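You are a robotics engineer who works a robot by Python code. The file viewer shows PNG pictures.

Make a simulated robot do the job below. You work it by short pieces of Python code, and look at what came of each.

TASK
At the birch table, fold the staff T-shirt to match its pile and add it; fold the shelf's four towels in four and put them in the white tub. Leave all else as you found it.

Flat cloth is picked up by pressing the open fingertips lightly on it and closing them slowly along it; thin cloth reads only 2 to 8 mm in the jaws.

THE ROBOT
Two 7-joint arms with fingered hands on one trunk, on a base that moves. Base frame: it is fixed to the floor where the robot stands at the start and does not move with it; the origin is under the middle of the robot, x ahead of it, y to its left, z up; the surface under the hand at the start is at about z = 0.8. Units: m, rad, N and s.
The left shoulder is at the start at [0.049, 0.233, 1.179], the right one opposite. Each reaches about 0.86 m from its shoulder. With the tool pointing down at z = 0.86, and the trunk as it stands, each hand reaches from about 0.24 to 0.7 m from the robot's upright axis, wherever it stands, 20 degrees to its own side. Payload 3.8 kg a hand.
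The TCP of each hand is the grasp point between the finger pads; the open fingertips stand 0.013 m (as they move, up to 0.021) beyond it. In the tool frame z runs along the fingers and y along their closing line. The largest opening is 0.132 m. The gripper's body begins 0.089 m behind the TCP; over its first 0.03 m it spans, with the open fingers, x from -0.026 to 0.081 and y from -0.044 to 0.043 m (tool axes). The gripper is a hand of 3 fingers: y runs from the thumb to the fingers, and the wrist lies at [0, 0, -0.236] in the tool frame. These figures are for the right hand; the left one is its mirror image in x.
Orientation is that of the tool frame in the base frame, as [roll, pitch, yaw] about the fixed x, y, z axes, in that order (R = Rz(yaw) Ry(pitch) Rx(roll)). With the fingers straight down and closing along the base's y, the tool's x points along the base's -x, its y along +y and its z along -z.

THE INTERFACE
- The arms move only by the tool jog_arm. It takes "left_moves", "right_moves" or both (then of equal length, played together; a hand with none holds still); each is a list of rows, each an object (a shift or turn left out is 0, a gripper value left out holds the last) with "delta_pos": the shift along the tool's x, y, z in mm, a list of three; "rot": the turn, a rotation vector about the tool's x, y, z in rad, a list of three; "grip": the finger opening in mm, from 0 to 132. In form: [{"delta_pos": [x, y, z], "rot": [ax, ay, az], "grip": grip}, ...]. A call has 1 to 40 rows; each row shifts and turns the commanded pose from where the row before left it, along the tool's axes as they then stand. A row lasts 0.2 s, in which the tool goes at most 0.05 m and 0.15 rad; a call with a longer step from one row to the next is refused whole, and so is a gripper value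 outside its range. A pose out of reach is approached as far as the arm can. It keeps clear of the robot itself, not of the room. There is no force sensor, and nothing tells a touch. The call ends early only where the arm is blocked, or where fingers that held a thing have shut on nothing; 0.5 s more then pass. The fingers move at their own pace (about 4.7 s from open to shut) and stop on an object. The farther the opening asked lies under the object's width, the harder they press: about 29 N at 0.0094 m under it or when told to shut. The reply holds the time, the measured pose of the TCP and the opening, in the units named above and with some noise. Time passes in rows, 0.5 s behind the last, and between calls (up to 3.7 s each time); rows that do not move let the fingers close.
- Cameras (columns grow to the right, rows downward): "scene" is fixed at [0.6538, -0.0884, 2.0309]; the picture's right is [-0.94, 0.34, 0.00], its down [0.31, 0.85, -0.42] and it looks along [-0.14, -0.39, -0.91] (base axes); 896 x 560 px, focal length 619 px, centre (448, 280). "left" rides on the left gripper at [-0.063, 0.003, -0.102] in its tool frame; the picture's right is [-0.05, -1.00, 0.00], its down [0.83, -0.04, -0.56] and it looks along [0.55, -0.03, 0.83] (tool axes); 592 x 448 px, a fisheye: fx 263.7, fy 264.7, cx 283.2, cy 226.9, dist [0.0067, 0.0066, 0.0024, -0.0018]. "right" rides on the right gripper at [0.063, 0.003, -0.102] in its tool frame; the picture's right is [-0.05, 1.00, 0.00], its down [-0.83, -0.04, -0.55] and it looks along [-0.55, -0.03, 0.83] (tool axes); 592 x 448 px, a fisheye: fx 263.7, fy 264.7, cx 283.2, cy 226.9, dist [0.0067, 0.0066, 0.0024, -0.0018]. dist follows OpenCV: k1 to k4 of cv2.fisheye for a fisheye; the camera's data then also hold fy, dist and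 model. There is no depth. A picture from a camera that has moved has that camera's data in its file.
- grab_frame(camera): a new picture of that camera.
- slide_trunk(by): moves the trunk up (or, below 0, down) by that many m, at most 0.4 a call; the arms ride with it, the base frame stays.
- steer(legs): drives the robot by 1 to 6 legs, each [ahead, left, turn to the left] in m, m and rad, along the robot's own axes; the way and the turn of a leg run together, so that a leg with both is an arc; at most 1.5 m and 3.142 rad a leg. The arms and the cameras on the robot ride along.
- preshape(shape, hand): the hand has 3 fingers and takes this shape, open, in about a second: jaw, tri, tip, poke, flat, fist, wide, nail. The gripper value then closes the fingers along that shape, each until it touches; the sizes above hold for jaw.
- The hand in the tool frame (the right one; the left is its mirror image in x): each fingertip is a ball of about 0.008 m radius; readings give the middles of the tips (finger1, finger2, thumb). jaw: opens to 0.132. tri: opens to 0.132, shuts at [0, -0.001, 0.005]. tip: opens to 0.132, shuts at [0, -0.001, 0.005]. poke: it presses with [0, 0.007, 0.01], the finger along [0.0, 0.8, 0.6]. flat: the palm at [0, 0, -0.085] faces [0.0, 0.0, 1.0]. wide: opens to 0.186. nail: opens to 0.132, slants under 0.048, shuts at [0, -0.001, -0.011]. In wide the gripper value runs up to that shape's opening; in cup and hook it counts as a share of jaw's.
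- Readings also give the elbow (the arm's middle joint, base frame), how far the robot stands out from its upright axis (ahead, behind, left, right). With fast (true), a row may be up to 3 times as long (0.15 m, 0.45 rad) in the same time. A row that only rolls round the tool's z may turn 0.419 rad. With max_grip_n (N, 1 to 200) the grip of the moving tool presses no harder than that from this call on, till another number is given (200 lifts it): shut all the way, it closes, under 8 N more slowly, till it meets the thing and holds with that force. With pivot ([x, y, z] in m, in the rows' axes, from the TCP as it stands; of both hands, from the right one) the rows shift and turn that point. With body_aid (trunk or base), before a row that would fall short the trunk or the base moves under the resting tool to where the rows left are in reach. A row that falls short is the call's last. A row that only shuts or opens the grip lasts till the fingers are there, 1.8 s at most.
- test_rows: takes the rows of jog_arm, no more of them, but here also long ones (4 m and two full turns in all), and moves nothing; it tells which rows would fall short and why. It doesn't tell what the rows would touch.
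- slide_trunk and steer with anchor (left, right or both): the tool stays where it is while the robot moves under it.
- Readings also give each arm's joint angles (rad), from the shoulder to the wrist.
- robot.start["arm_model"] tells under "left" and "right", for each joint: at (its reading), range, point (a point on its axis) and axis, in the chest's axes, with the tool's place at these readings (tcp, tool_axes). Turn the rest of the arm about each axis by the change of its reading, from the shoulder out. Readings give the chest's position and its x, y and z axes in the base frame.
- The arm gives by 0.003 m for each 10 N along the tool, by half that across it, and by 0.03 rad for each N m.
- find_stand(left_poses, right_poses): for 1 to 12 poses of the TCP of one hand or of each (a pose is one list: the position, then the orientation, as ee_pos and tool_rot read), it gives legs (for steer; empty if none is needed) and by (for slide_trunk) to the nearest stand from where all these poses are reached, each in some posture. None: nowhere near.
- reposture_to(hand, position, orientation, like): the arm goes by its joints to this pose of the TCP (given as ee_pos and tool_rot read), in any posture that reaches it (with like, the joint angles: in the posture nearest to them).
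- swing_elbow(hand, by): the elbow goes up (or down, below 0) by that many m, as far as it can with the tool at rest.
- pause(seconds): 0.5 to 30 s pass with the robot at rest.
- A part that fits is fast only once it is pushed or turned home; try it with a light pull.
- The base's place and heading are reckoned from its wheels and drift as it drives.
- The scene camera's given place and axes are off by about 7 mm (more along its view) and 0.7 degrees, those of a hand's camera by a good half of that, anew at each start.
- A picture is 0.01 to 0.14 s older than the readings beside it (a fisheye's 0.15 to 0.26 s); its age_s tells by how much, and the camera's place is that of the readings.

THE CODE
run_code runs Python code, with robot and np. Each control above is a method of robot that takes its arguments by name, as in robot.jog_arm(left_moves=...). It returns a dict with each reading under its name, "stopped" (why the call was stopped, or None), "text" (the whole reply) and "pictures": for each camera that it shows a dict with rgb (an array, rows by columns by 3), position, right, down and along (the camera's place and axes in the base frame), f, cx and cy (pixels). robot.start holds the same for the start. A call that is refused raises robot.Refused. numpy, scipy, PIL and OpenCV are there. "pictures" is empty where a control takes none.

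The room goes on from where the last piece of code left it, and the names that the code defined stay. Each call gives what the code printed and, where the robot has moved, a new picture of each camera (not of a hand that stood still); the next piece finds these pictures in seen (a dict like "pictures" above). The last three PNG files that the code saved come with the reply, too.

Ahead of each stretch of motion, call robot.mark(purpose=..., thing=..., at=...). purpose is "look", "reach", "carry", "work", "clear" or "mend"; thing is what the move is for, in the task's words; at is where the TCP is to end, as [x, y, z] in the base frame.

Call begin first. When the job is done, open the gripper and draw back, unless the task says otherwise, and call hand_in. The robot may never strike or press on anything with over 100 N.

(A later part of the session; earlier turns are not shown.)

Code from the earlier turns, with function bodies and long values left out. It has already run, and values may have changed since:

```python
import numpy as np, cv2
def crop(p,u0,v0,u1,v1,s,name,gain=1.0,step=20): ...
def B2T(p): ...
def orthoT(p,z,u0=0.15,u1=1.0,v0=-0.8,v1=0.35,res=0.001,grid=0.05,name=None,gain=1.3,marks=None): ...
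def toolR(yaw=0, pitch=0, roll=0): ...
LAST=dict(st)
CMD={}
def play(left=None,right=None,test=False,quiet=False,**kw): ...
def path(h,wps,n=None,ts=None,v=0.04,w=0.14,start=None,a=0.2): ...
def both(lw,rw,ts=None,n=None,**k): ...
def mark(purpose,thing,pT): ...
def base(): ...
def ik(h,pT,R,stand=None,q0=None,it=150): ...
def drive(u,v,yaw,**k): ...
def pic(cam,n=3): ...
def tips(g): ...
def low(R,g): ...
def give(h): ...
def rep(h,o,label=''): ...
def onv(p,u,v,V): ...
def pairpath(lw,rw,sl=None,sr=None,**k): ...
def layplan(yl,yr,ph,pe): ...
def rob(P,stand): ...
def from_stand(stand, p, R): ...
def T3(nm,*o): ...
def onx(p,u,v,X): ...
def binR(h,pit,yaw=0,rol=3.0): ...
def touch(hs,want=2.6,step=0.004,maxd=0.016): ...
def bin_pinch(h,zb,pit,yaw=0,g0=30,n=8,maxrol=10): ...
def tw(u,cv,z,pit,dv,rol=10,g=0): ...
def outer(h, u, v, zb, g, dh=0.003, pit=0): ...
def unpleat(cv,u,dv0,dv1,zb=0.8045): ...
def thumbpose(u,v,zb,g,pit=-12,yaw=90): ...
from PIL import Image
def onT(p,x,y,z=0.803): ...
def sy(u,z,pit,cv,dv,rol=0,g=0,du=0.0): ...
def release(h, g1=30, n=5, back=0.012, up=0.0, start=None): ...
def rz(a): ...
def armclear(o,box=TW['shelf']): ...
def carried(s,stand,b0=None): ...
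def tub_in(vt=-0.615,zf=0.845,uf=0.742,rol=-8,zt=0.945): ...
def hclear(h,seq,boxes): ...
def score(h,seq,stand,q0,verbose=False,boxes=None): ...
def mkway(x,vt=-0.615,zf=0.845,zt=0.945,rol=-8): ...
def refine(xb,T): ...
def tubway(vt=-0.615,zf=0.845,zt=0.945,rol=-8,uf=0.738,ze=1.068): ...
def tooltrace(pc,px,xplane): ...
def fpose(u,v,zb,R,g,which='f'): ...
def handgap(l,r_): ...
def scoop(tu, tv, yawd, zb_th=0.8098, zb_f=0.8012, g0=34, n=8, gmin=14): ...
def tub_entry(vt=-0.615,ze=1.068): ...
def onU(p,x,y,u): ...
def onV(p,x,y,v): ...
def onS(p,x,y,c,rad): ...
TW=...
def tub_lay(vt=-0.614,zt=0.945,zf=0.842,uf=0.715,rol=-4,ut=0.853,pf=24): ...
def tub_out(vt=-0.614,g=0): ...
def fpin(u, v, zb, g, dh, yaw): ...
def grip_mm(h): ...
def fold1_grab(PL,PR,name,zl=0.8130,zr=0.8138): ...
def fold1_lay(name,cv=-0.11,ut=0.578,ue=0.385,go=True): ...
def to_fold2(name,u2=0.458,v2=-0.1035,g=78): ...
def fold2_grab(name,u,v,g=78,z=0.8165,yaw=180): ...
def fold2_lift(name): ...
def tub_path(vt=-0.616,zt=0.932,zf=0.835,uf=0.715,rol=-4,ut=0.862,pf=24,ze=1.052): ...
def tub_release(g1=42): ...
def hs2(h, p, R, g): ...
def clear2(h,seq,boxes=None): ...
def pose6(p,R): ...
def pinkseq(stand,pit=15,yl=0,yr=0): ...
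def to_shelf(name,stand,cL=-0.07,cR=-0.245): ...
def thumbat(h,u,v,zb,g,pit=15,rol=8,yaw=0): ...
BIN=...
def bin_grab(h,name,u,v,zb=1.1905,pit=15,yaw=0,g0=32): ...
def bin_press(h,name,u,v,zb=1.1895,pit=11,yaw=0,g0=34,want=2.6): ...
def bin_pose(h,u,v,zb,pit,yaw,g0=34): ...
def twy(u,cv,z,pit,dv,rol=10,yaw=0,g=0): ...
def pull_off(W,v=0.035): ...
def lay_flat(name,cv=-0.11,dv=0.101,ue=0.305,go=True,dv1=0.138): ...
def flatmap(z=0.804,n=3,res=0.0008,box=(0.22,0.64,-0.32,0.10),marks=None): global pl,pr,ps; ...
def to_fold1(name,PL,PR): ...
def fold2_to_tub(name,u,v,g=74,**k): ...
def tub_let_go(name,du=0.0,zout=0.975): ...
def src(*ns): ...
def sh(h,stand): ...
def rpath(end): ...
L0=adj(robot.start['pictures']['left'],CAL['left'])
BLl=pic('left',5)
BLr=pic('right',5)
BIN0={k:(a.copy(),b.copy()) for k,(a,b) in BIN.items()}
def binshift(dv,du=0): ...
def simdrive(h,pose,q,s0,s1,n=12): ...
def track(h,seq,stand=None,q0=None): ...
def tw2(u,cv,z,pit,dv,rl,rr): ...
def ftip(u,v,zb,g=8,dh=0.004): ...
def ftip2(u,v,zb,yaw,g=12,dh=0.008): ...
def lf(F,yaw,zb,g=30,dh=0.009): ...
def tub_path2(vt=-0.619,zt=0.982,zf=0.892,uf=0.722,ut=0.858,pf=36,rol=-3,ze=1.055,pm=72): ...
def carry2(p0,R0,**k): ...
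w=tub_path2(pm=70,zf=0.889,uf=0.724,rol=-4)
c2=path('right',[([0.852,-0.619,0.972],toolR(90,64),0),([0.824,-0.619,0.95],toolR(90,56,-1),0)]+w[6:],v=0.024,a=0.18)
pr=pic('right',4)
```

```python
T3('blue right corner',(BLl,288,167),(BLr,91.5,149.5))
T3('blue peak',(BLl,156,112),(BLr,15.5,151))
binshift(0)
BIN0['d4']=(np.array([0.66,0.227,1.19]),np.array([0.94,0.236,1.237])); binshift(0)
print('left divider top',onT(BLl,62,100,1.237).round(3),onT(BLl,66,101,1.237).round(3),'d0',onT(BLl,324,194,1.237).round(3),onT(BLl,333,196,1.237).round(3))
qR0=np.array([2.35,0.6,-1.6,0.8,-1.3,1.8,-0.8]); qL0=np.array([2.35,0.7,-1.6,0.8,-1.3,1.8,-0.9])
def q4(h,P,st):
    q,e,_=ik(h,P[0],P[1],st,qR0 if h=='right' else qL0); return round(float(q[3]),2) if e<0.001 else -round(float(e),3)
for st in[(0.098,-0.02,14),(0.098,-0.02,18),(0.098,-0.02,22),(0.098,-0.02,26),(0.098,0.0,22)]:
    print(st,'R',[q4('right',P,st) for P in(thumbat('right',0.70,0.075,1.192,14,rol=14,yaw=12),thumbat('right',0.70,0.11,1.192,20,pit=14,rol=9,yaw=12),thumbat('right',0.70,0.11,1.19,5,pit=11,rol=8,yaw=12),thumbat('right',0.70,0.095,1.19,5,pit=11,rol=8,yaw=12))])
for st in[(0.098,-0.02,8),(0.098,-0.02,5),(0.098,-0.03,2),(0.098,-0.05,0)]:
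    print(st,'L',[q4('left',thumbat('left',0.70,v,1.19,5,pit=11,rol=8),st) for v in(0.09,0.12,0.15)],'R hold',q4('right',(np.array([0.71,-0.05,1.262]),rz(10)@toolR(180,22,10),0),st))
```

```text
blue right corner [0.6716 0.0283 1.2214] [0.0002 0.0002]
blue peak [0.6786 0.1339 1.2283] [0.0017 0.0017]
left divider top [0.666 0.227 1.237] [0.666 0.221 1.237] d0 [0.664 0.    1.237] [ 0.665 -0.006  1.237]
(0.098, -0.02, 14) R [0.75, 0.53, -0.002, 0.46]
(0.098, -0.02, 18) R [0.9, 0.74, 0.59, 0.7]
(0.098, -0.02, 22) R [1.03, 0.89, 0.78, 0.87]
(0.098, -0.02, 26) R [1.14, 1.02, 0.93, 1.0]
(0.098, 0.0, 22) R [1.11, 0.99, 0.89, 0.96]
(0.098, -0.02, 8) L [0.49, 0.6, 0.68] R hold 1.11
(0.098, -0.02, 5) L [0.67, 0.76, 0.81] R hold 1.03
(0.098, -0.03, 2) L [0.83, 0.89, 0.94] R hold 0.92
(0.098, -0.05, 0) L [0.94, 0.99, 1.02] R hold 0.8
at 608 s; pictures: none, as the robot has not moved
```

```python
for st in[(0.104,-0.015,10),(0.104,-0.015,12),(0.104,-0.015,14),(0.104,-0.005,11)]:
    print(st,'R',[q4('right',P,st) for P in(thumbat('right',0.70,0.075,1.192,14,rol=14,yaw=15),thumbat('right',0.70,0.112,1.192,20,pit=18,rol=9,yaw=15),thumbat('right',0.70,0.11,1.19,5,pit=11,rol=8,yaw=15),thumbat('right',0.70,0.09,1.19,5,pit=11,rol=8,yaw=15))],
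      'L',[q4('left',thumbat('left',0.70,v,1.19,5,pit=11,rol=8,yaw=yw),st) for v,yw in((0.10,0),(0.10,-12),(0.13,0),(0.13,-12))])
# floor box seen at the start
for px in[(168,248),(217,255),(165,305)]: print([onT(L0,*px,z).round(2) for z in(0.0,0.3)])
```

```text
(0.104, -0.015, 10) R [0.7, 0.67, -0.008, 0.38] L [0.46, 0.57, 0.58, 0.66]
(0.104, -0.015, 12) R [0.79, 0.76, 0.19, 0.55] L [-0.002, 0.41, 0.43, 0.55]
(0.104, -0.015, 14) R [0.86, 0.84, 0.48, 0.67] L [-0.009, -0.003, -0.002, 0.36]
(0.104, -0.005, 11) R [0.8, 0.79, 0.31, 0.58] L [0.19, 0.45, 0.47, 0.58]
[array([-0.63,  0.56,  0.  ]), array([-0.36,  0.44,  0.3 ])]
[array([-0.61,  0.23,  0.  ]), array([-0.34,  0.19,  0.3 ])]
[array([-1.25,  0.63,  0.  ]), array([-0.83,  0.49,  0.3 ])]
at 608 s; pictures: none, as the robot has not moved
```

```python
S3=(0.104,-0.016,12); b0=base()
ER=(np.array([0.63,0.05,1.287]),rz(14)@toolR(180,20),20)
EL=(np.array([0.555,0.245,1.287]),rz(-8)@toolR(0,17),34)
eR=carried(ER,b0,S3); eL=carried(EL,b0,S3); print(eR[0].round(3),eL[0].round(3))
rw=[([0.69,-0.55,1.01],rz(5)@toolR(90,44),50),([0.60,-0.41,1.065],rz(10)@toolR(100,30),30),([0.56,-0.28,1.17],toolR(140,22),24),([0.582,-0.205,1.258],toolR(170,20),20),eR]
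lw=[([0.515,0.055,1.10],toolR(50,12),32),([0.56,0.035,1.235],toolR(0,16),34),eL]
l,r_=both(lw,rw); print(len(l),'gap',handgap(l,r_)); clear2('left',l,{'shelf':TW['shelf']}); clear2('right',r_)
ol=track('left',l); orr=track('right',r_); rep('left',ol); rep('right',orr); print(ol[-1][0].round(2),orr[-1][0].round(2))
print('gap in work',handgap([EL]*2,[thumbat('right',0.70,0.075,1.192,14,rol=14,yaw=15),thumbat('right',0.70,0.112,1.192,20,pit=18,rol=9,yaw=15)]))
t=play(left=l,right=r_,test=True)
```

```text
[ 0.613 -0.176  1.287] [0.597 0.033 1.287]
21 gap 0.114
left 21 {'shelf': (0.05, 18, 9)}
right 21 {'shelf': (0.036, 0, 2), 'tubL': (0.068, 2, 9), 'tubR': (0.097, 0, 5), 'tubF': (0.064, 0, 10), 'tubB': (0.183, 0, 13)}
    left maxerr 0.0002 elb vmin 0.274 zmin 1.24 end elb [0.4  0.27 1.35] wr vmin 0.035 margins [0.7  1.21 1.04 0.25 1.37 0.14 1.75]
    right maxerr 0.0002 elb vmin -0.623 zmin 1.2 end elb [ 0.38 -0.38  1.36] wr vmin -0.595 margins [0.64 0.96 1.29 0.5  1.2  0.14 2.41]
[ 2.27  1.08 -1.14  1.42 -1.26  1.86 -0.97] [ 2.33  0.73 -1.16  1.18 -1.44  1.87 -0.6 ]
gap in work 0.073
test 21 rows, step 1 : every row is in reach
left fingertips at the last pose, as now bent (base frame): [[0.617, -0.055, 1.286], [0.598, -0.042, 1.279], [0.581, -0.087, 1.283]]
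right fingertips at the last pose, as now bent (base frame): [[0.578, -0.319, 1.287], [0.556, -0.315, 1.279], [0.585, -0.233, 1.284]]
at 608 s; pictures: scene
```

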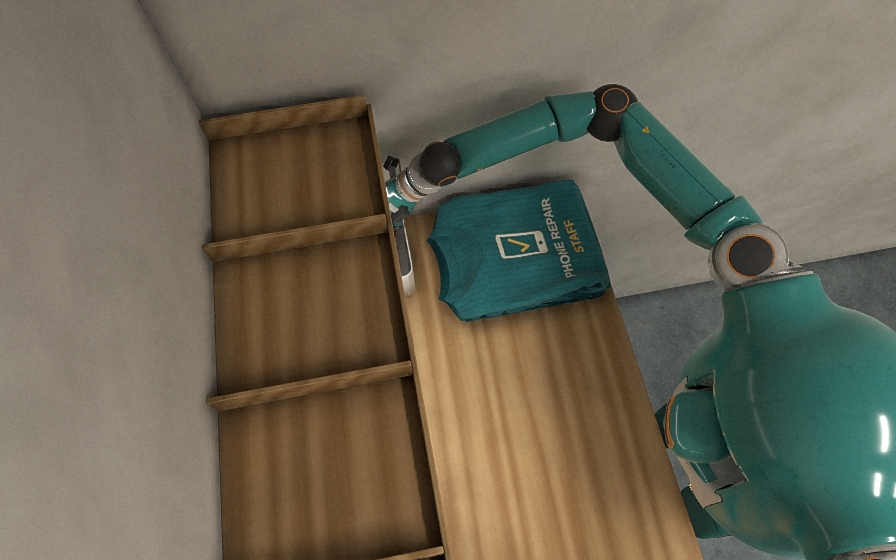

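```python
mark('reach','blue towel',ER[0]); r=play(left=l,right=r_)
if not r['stopped']:
    r=drive(*S3)
    pl=pic('left',5); pr=pic('right',5)
    Image.fromarray(np.vstack([np.hstack([orthoT(p,z,0.63,0.81,-0.04,0.26,0.0004,grid=0.02,gain=2.6) for p in(pl,pr)]) for z in(1.196,1.237)])).save('o.png')
```

```text
t 613.3 stopped None base [ 0.09  -0.087] -4.8
left p [0.596  0.0324 1.2875] dp(mm) [-1.4 -0.3  0.5] dR [-0.1 -0.   0.1] g 33.2 elb [0.398 0.275 1.353] q [2.288, 1.093, -1.168, 1.424, -1.244, 1.85, -0.967]
right p [ 0.6116 -0.1768  1.2881] dp(mm) [-1.3 -1.1  1.1] dR [-0.  -0.1 -0.2] g 20.0 elb [ 0.37  -0.385  1.374] q [2.389, 0.757, -1.265, 1.19, -1.361, 1.81, -0.6]
t 617.2 stopped stopped in leg 1: the robot was blocked (the scanner: something stands in the base's way); the commanded pose is now the measured one base [ 0.099 -0.042] 5.5
left p [0.5783 0.1663 1.2873] dp(mm) [0. 0. 0.] dR [0. 0. 0.] g 33.1 elb [0.341 0.37  1.353] q [2.288, 1.093, -1.168, 1.422, -1.244, 1.85, -0.967]
right p [ 0.6311 -0.0368  1.288 ] dp(mm) [0. 0. 0.] dR [0. 0. 0.] g 20.0 elb [ 0.431 -0.285  1.374] q [2.389, 0.756, -1.265, 1.189, -1.361, 1.81, -0.6]
at 617 s; pictures: scene, right, left, o.png
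```

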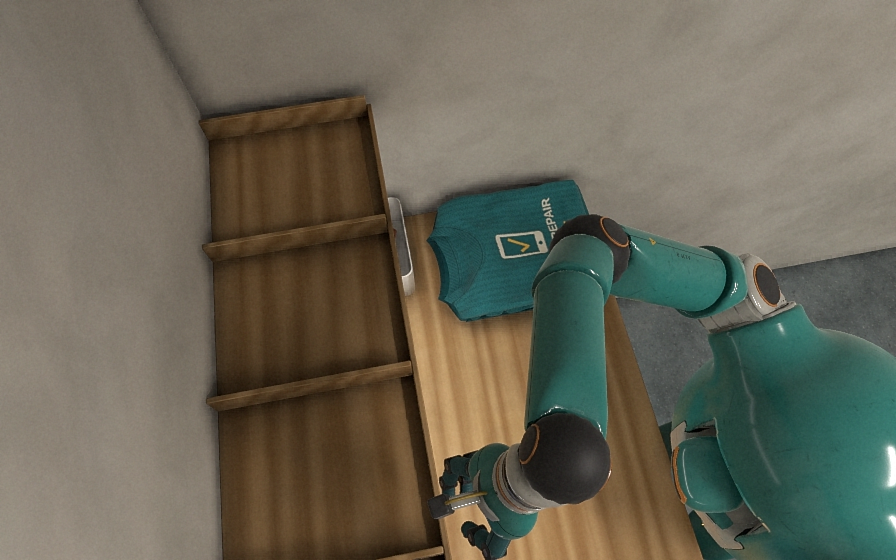

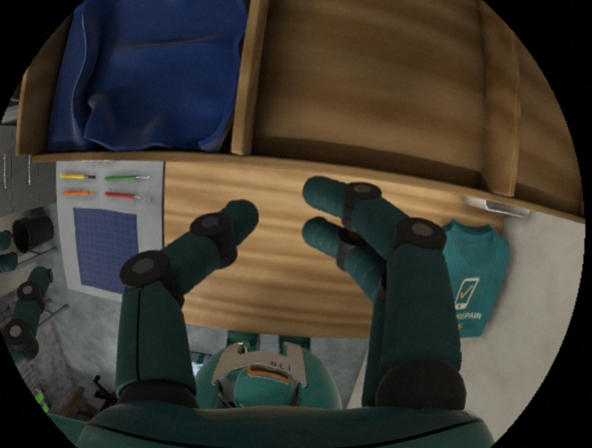

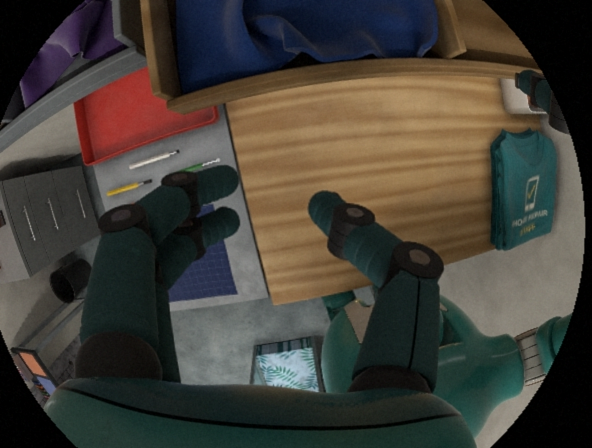

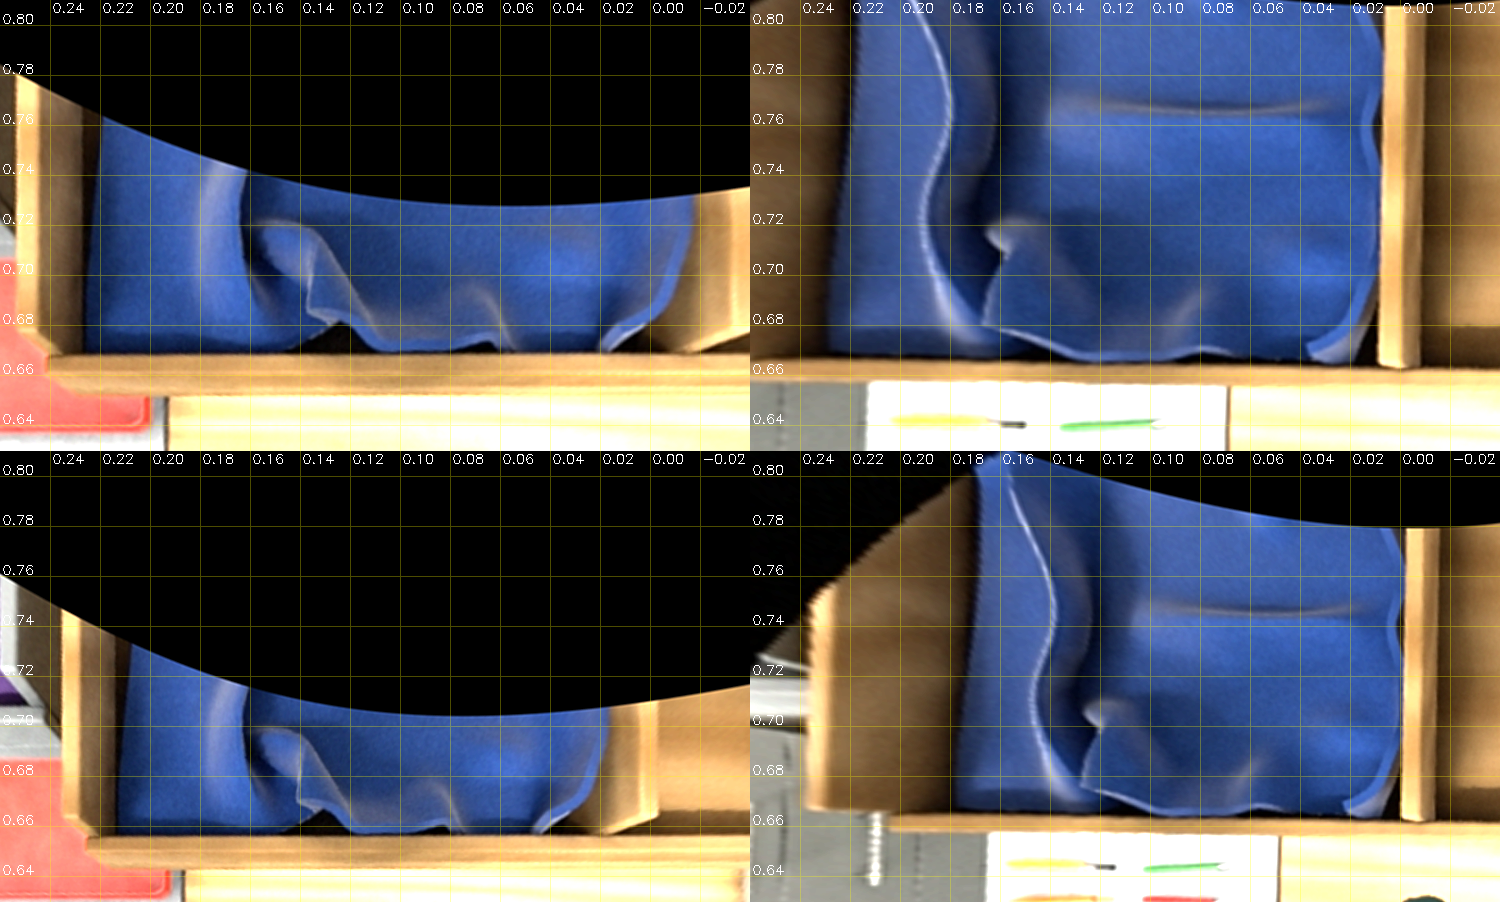

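```python
print(r['text'][:60]); print(LAST['stands out'])
for st in[(0.099,-0.042,5.5),(0.095,-0.06,20),(0.095,-0.06,24),(0.09,-0.06,27),(0.095,-0.065,24)]:
    print(st,'R',[q4('right',P,st) for P in(thumbat('right',0.70,0.075,1.192,14,rol=14,yaw=15),thumbat('right',0.70,0.112,1.192,20,pit=15,rol=9,yaw=15),thumbat('right',0.70,0.11,1.19,5,pit=11,rol=8,yaw=15),thumbat('right',0.70,0.09,1.19,5,pit=11,rol=8,yaw=15))],
      'L',[q4('left',thumbat('left',0.70,v,1.19,5,pit=11,rol=8,yaw=yw),st) for v,yw in((0.10,0),(0.13,0),(0.15,0))])
crop(pl,230,270,400,390,6,'a.png',gain=2.2)
```

```text
time_s: 617.2
left_ee_pos: [0.5978, 0.0686, 1.2873]
left_too
[0.57, 0.28, 0.45, 0.35]
(0.099, -0.042, 5.5) R [-0.012, -0.025, -0.038, -0.028] L [0.78, 0.83, 0.86]
(0.095, -0.06, 20) R [0.78, 0.59, -0.001, 0.55] L [-0.026, -0.023, -0.021]
(0.095, -0.06, 24) R [0.92, 0.78, 0.6, 0.76] L [-0.039, -0.036, -0.034]
(0.09, -0.06, 27) R [0.99, 0.86, 0.71, 0.84] L [-0.053, -0.05, -0.048]
(0.095, -0.065, 24) R [0.9, 0.75, 0.55, 0.72] L [-0.039, -0.036, -0.034]
at 617 s; pictures: a.png
```

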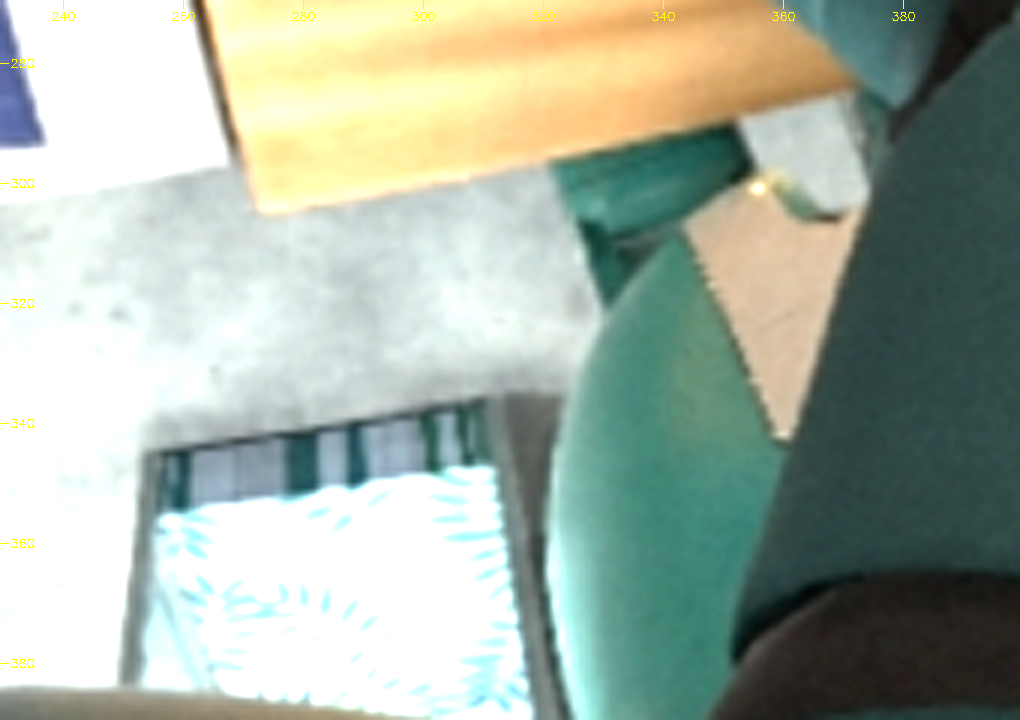

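```python
S3=(0.094,-0.061,24)
mark('reach','blue towel',[0.70,0.06,1.21]); r=drive(*S3)
pl=pic('left',5); pr=pic('right',5)
Image.fromarray(np.hstack([orthoT(pr,z,0.63,0.78,-0.04,0.26,0.0004,grid=0.02,gain=2.6) for z in(1.196,1.219)])).save('o.png')
orthoT(pr,1.237,0.63,0.78,-0.04,0.26,0.0004,grid=0.02,gain=2.6,name='a.png');
```

```text
t 618.9 stopped None base [ 0.097 -0.057] 24.0
left p [0.4837 0.2883 1.2875] dp(mm) [0. 0. 0.] dR [0. 0. 0.] g 33.2 elb [0.193 0.407 1.353] q [2.288, 1.093, -1.168, 1.422, -1.244, 1.85, -0.967]
right p [0.5981 0.112  1.2884] dp(mm) [0. 0. 0.] dR [0. 0. 0.] g 20.0 elb [ 0.486 -0.186  1.374] q [2.389, 0.756, -1.265, 1.189, -1.361, 1.81, -0.6]
at 619 s; pictures: scene, right, left, o.png, a.png
```

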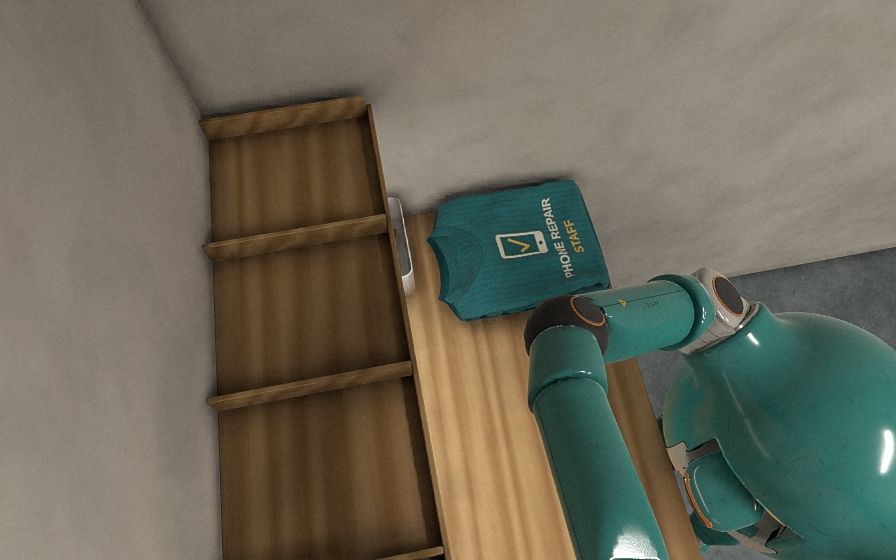

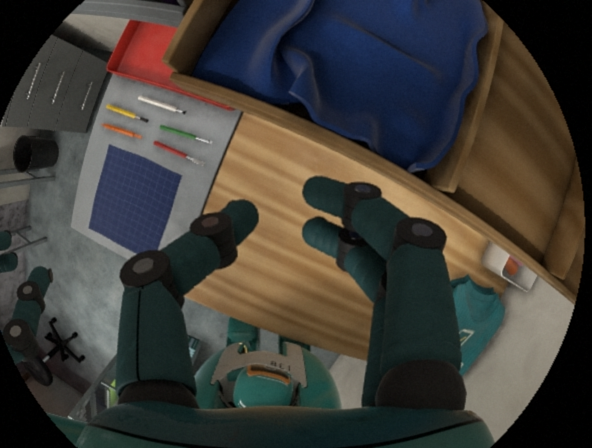

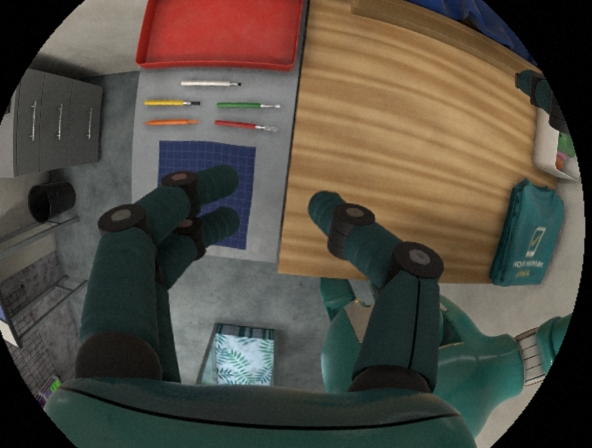

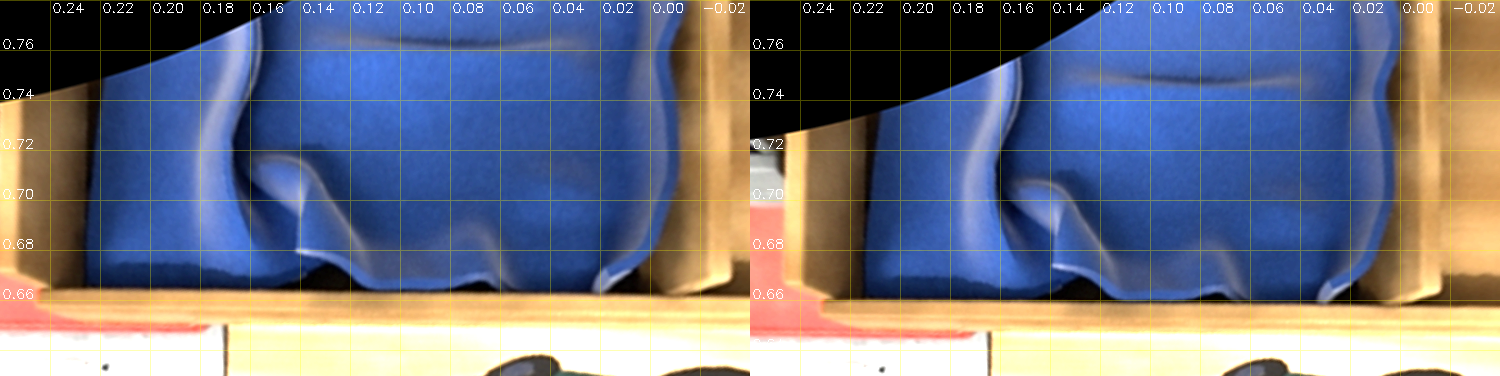

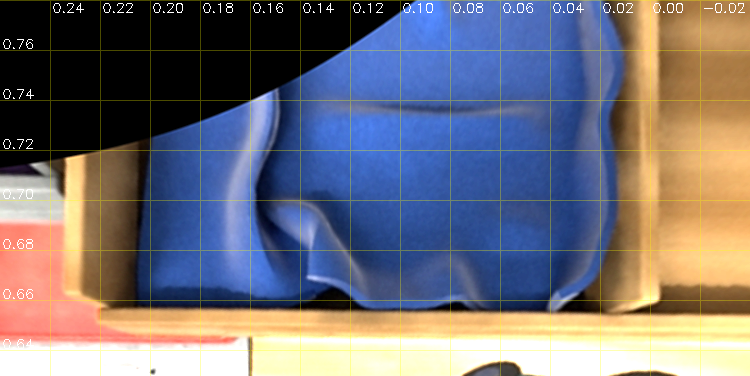

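```python
q=thumbat('right',0.697,0.069,1.1922,14,rol=14,yaw=15)
a=path('right',[(q[0]+[-0.022,0.012,0.06],binR('right',17,20,9),16),(q[0]+[0,0.002,0.014],q[1],14),q],v=0.03)
n=7; st=[thumbat('right',0.697,0.069+0.036*(i+1)/n,1.1918,14+(30-14)*(i+1)/n,pit=15-3*(i+1)/n,rol=14-5*(i+1)/n,yaw=15) for i in range(n)]
clear2('right',a+st,BIN); rep('right',track('right',a+st))
t=play(right=a+st,test=True)
if 'every row' in t['text']:
    mark('reach','blue towel',q[0]); r=play(right=a,quiet=True); print('give',give('right'))
    touch(['right'],want=1.7,step=0.002,maxd=0.004); dz=CMD['right'][0][2]-q[0][2]; print(dz)
    st=[(p+[0,0,dz],R,g) for p,R,g in st]
    mark('work','blue towel',st[-1][0]); r=play(right=st)
    pr=pic('right',4); orthoT(pr,1.196,0.64,0.78,-0.02,0.22,0.0003,grid=0.02,gain=2.6,name='o.png',marks=[CMD['right'][0]+CMD['right'][1]@t for t in tips(30)]); crop(pr,150,80,470,320,3,'a.png',gain=2.6)
```

```text
right 15 {'lip': (0.013, 7, 15), 'd0': (0.011, 7, 10), 'd1': (0.236, 7, 11), 'd2': (0.469, 7, 11), 'd3': (0.702, 7, 11), 'd4': (0.081, 14, 15)}
    right maxerr 0.0003 elb vmin -0.186 zmin 1.33 end elb [ 0.5  -0.13  1.33] wr vmin 0.072 margins [0.58 0.98 1.11 0.7  1.35 0.11 2.18]
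test 15 rows, step 1 : every row is in reach
right fingertips at the last pose, as now bent (base frame): [[0.721, -0.05, 1.207], [0.698, -0.054, 1.201], [0.705, -0.014, 1.2]]
give 0.7496601927337032
[('right', np.float64(1.2057), np.float64(2.2))]
-0.002000000000000224
t 623.5 stopped None base [ 0.097 -0.057] 24.0
left p [0.4833 0.2876 1.2875] dp(mm) [-0.4 -0.7  0. ] dR [0. 0. 0.] g 33.2 elb [0.195 0.407 1.353] q [2.29, 1.093, -1.168, 1.422, -1.244, 1.852, -0.967]
right p [0.7018 0.0819 1.209 ] dp(mm) [-0.2 -1.3  3.7] dR [ 0.5  0.  -0.3] g 31.3 elb [ 0.496 -0.134  1.334] q [2.292, 0.593, -1.478, 0.742, -1.426, 1.845, -0.819]
at 623 s; pictures: scene, right, o.png, a.png
```

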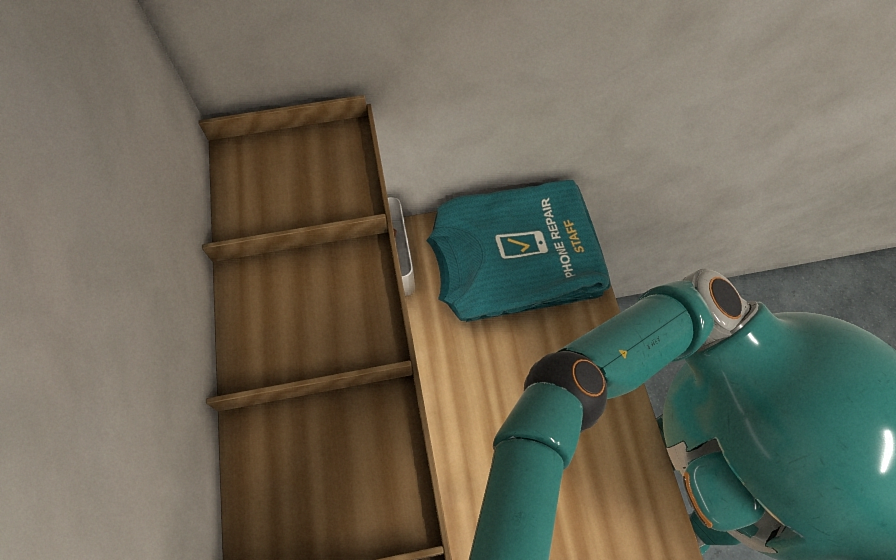

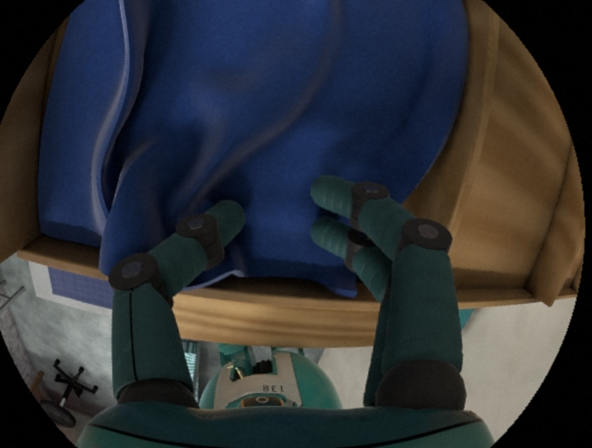

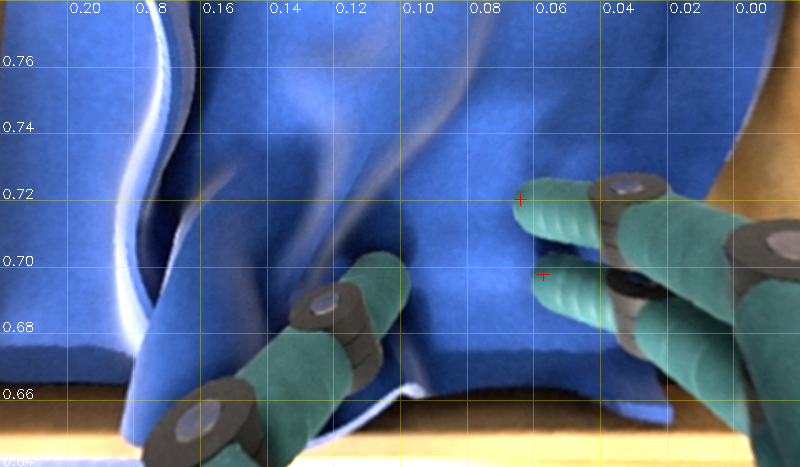

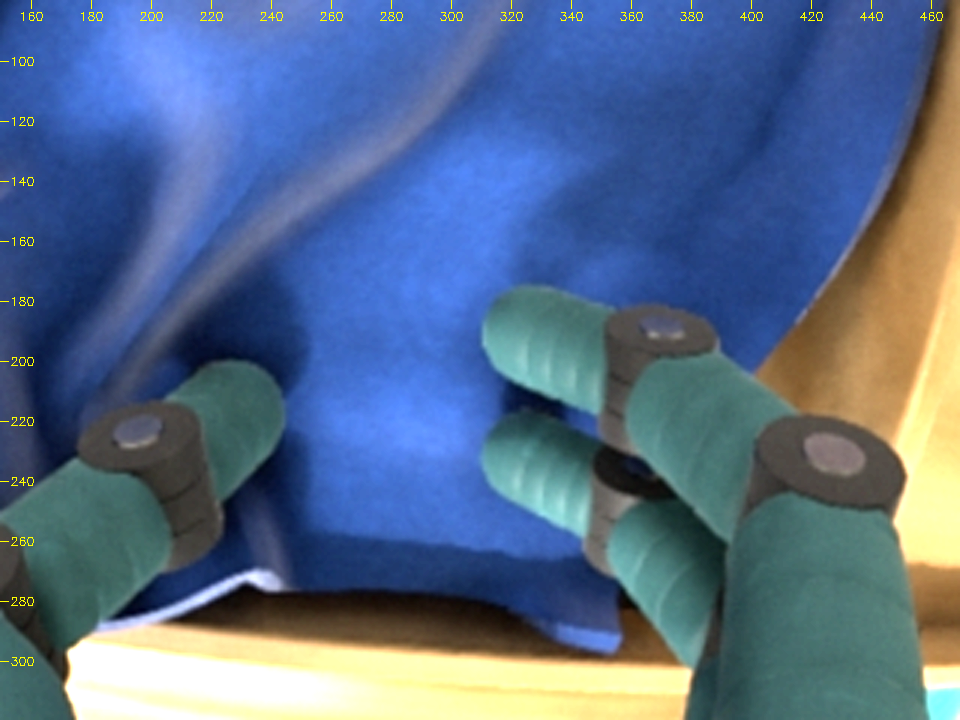

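```python
q=bin_pose('right',0.698,0.063,1.1888,11,15)
p0,R0,_=CMD['right']
a=path('right',[(p0+[0,-0.003,0.013],R0,32),(q[0]+[0,0.001,0.014],q[1],34),q],v=0.012)
print(len(a)); clear2('right',a,BIN); pn=None
t=play(right=a,test=True)
if 'every row' in t['text']:
    mark('reach','blue towel',q[0]); play(right=a,quiet=True); gv=give('right'); print('give',gv)
    pr=pic('right',3); orthoT(pr,1.196,0.64,0.78,-0.02,0.22,0.0003,grid=0.02,gain=2.6,name='o.png',marks=[CMD['right'][0]+CMD['right'][1]@t for t in tips(34)])
    if gv>2.6:
        mark('work','blue towel',q[0]); r=play(right=bin_pinch('right',1.1885,11,15,g0=34,n=9,maxrol=8)[1:-1]); print(LAST['right_fingertips'])
        pr=pic('right',3); crop(pr,180,120,420,320,4,'a.png',gain=2.6)
```

```text
5
right 5 {'lip': (0.017, 4, 14), 'd0': (0.002, 4, 11), 'd1': (0.231, 4, 11), 'd2': (0.464, 4, 11), 'd3': (0.697, 4, 11), 'd4': (0.084, 0, 15)}
test 5 rows, step 1 : every row is in reach
right fingertips at the last pose, as now bent (base frame): [[0.714, -0.075, 1.201], [0.691, -0.077, 1.195], [0.697, -0.026, 1.196]]
give 4.685497112099313
t 627.3 stopped None base [ 0.097 -0.057] 24.0
left p [0.4834 0.2882 1.2876] dp(mm) [-0.3 -0.   0.1] dR [0. 0. 0.] g 33.2 elb [0.193 0.406 1.353] q [2.292, 1.093, -1.166, 1.422, -1.244, 1.852, -0.967]
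right p [0.6935 0.0763 1.2041] dp(mm) [-0.6 -1.1  2.2] dR [ 0.2 -0.  -0.3] g 11.4 elb [ 0.501 -0.148  1.334] q [2.281, 0.641, -1.459, 0.834, -1.407, 1.848, -0.764]
[[0.0127, 0.0082, 0.0041], [-0.0119, 0.0111, 0.003], [0.0, -0.0069, -0.0007]]
at 627 s; pictures: scene, right, o.png, a.png
```

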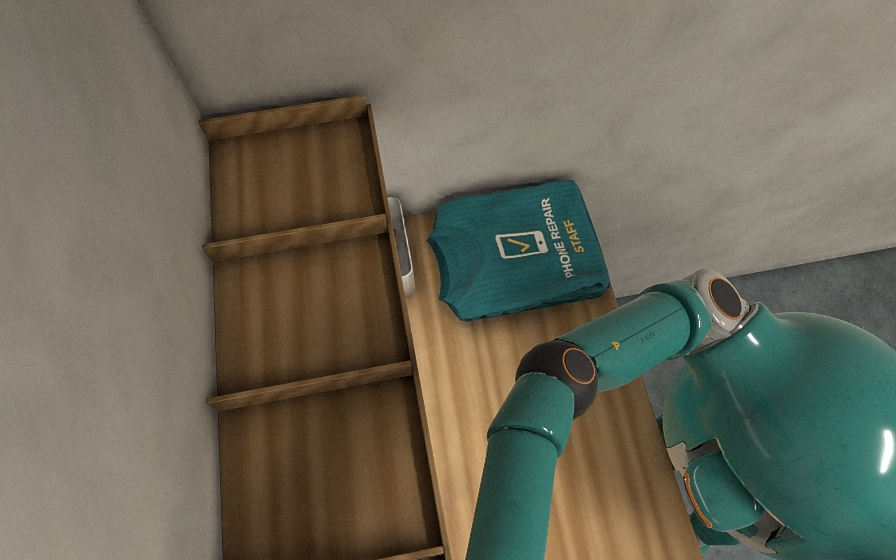

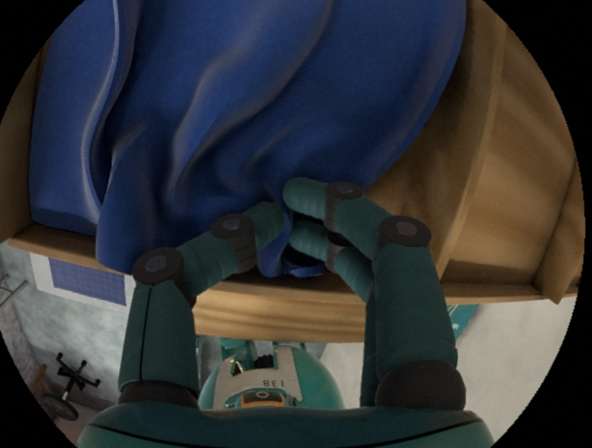

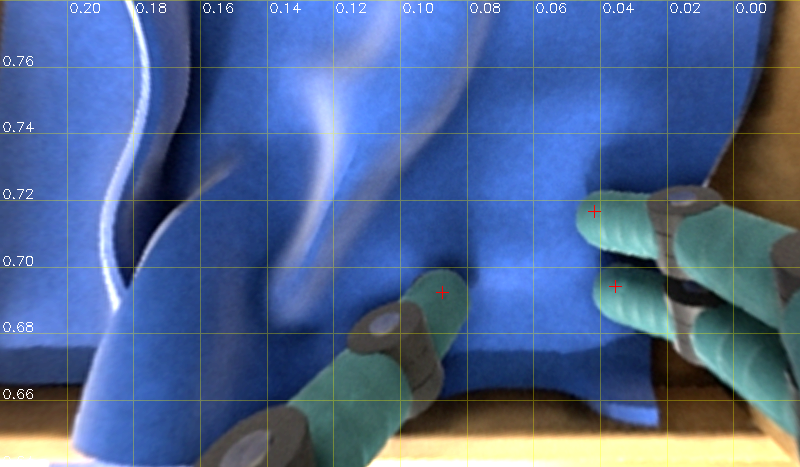

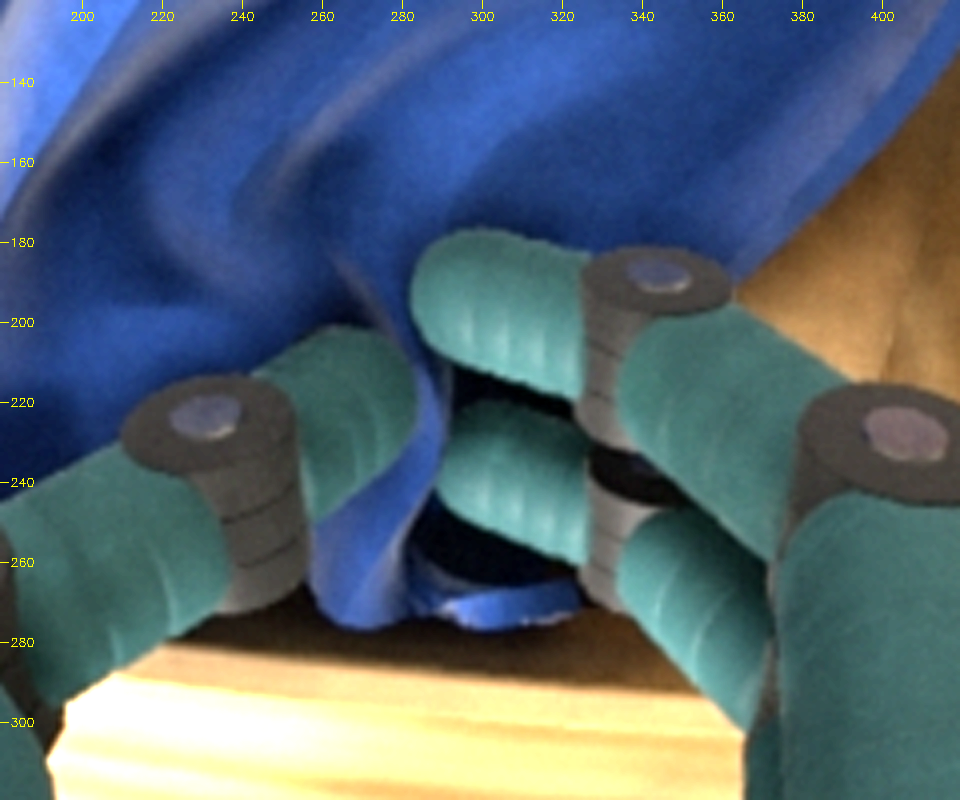

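```python
p0=CMD['right'][0]
HR=(np.array([0.722,-0.052,1.262]),rz(12)@toolR(180,25,11),0)
r_=path('right',[(p0+[0.002,-0.008,0.034],binR('right',14,15,4),0),([0.71,0.02,1.266],rz(14)@toolR(180,19,2),0),HR],v=0.02)
HL=(np.array([0.575,0.20,1.285]),rz(4)@toolR(0,22,0),34)
l=path('left',[HL],n=len(r_))
print(len(l),'gap',handgap(l,r_)); clear2('right',r_,BIN); ol=track('left',l); orr=track('right',r_); rep('left',ol); rep('right',orr)
S4=(0.096,-0.06,5); b1=base()
a=simdrive('left',HL,ol[-1][0],b1,S4); b=simdrive('right',HR,orr[-1][0],b1,S4); rep('left',a); rep('right',b); print(b[-1][0][3],[q4('left',thumbat('left',0.70,v,1.19,5,pit=11,rol=8),S4) for v in(0.10,0.13)])
t=play(left=l,right=r_,test=True)
if 'every row' in t['text'] and max(x[1] for x in b)<0.001:
    mark('work','blue towel',HR[0]); r=play(left=l,right=r_)
    pl=pic('left',4); pr=pic('right',4)
    Image.fromarray(np.hstack([orthoT(p,1.196,0.62,0.86,-0.1,0.26,0.0005,grid=0.02,gain=2.4) for p in(pl,pr)])).save('o.png')
```

```text
12 gap 0.167
right 12 {'lip': (0.015, 0, 14), 'd0': (0.012, 6, 9), 'd1': (0.122, 11, 11), 'd2': (0.349, 11, 11), 'd3': (0.58, 11, 11), 'd4': (0.093, 0, 15)}
    left maxerr 0.0002 elb vmin 0.332 zmin 1.35 end elb [0.26 0.33 1.36] wr vmin 0.194 margins [0.63 1.18 1.35 1.1  1.5  0.16 2.04]
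    right maxerr 0.0003 elb vmin -0.344 zmin 1.33 end elb [ 0.5  -0.34  1.33] wr vmin -0.113 margins [0.64 1.05 1.11 0.79 1.46 0.16 2.23]
    left maxerr 0.0003 elb vmin 0.332 zmin 1.35 end elb [0.31 0.38 1.35] wr vmin 0.194 margins [0.63 1.18 1.35 0.98 1.5  0.18 2.08]
    right maxerr 0.0001 elb vmin -0.344 zmin 1.33 end elb [ 0.44 -0.3   1.34] wr vmin -0.113 margins [0.69 1.12 1.24 0.9  1.48 0.41 2.13]
0.9350871107423738 [0.77, 0.82]
test 12 rows, step 1 : every row is in reach
left fingertips at the last pose, as now bent (base frame): [[0.616, 0.126, 1.285], [0.593, 0.128, 1.276], [0.599, 0.077, 1.281]]
right fingertips at the last pose, as now bent (base frame): [[0.716, -0.179, 1.261], [0.694, -0.18, 1.252], [0.703, -0.163, 1.263]]
t 630.2 stopped None base [ 0.097 -0.057] 24.0
left p [0.5751 0.2002 1.2856] dp(mm) [0.1 0.2 0.6] dR [0.3 0.  0.1] g 33.2 elb [0.26  0.331 1.367] q [2.354, 0.785, -1.257, 1.189, -1.332, 1.705, -0.927]
right p [ 0.7214 -0.0517  1.2614] dp(mm) [-0.6  0.3 -0.6] dR [-0.   0.3  0.2] g 10.0 elb [ 0.505 -0.344  1.333] q [2.222, 1.25, -1.3, 1.398, -1.384, 1.607, -0.635]
at 630 s; pictures: scene, right, left, o.png
```

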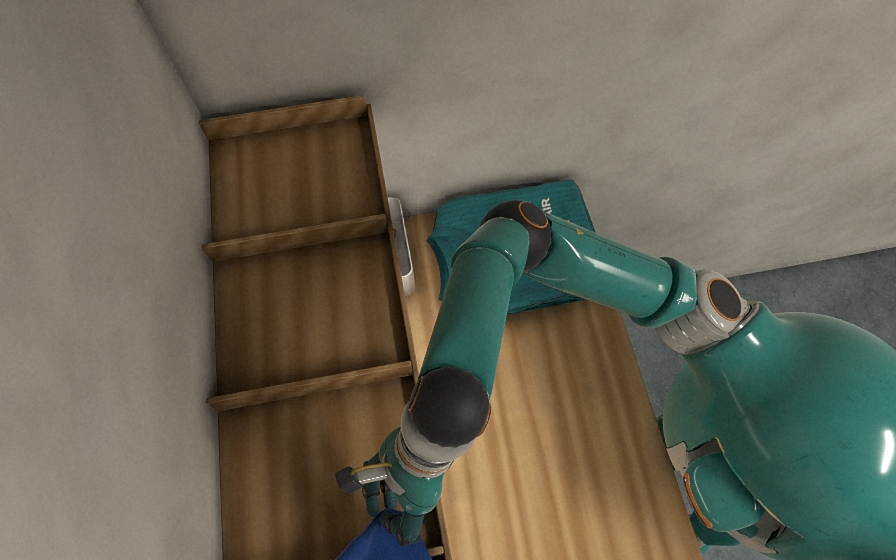

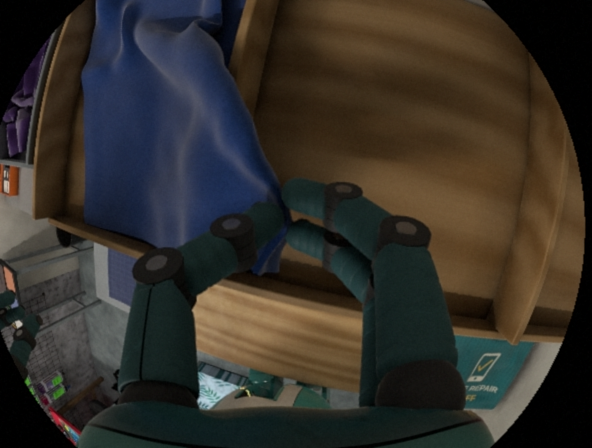

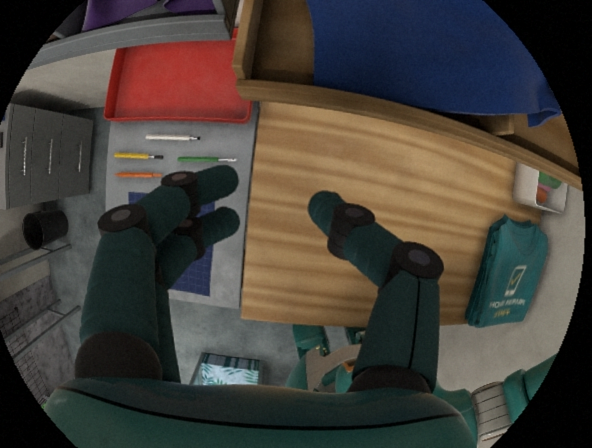

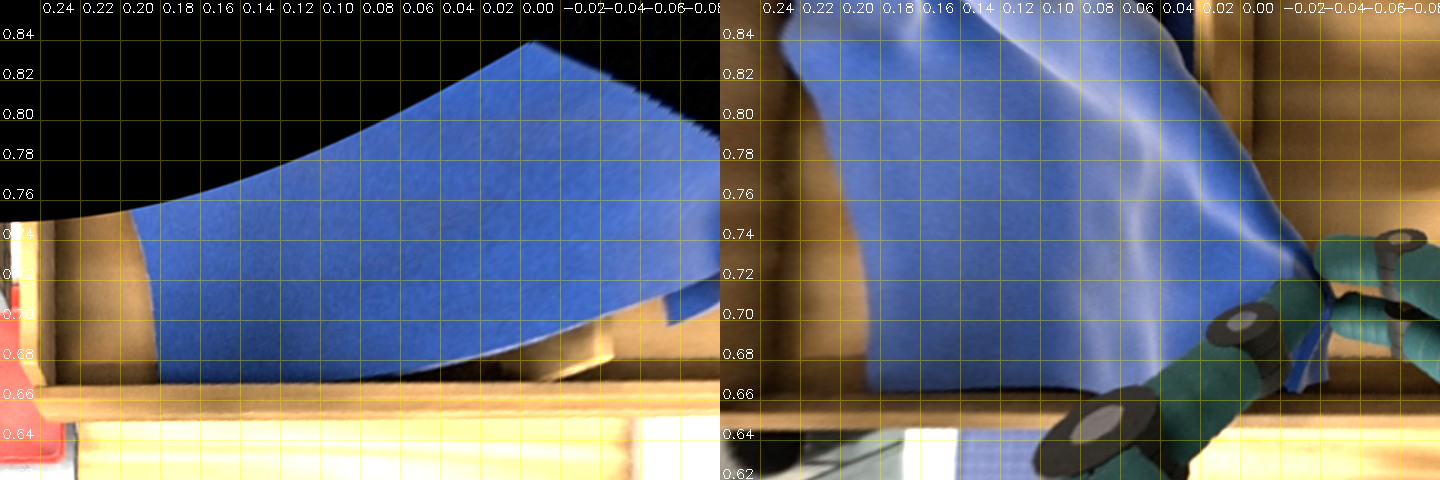

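```python
mark('reach','blue towel',[0.697,0.139,1.205]); r=drive(*S4,anchor='both'); CMD['right']=(CMD['right'][0],CMD['right'][1],0)
pl=pic('left',4); pr=pic('right',4)
Image.fromarray(np.hstack([orthoT(p,1.196,0.62,0.80,0.0,0.26,0.0004,grid=0.02,gain=2.4) for p in(pl,pr)])).save('o.png')
```

```text
t 633.8 stopped None base [ 0.097 -0.058] 3.9
left p [0.581  0.1907 1.2849] dp(mm) [0. 0. 0.] dR [0. 0. 0.] g 33.2 elb [0.314 0.375 1.355] q [2.34, 1.237, -1.278, 1.538, -1.314, 1.801, -0.723]
right p [ 0.7218 -0.0642  1.2621] dp(mm) [0. 0. 0.] dR [0. 0. 0.] g 10.0 elb [ 0.439 -0.312  1.34 ] q [2.274, 0.721, -1.279, 0.944, -1.37, 1.538, -0.86]
at 634 s; pictures: scene, right, left, o.png
```

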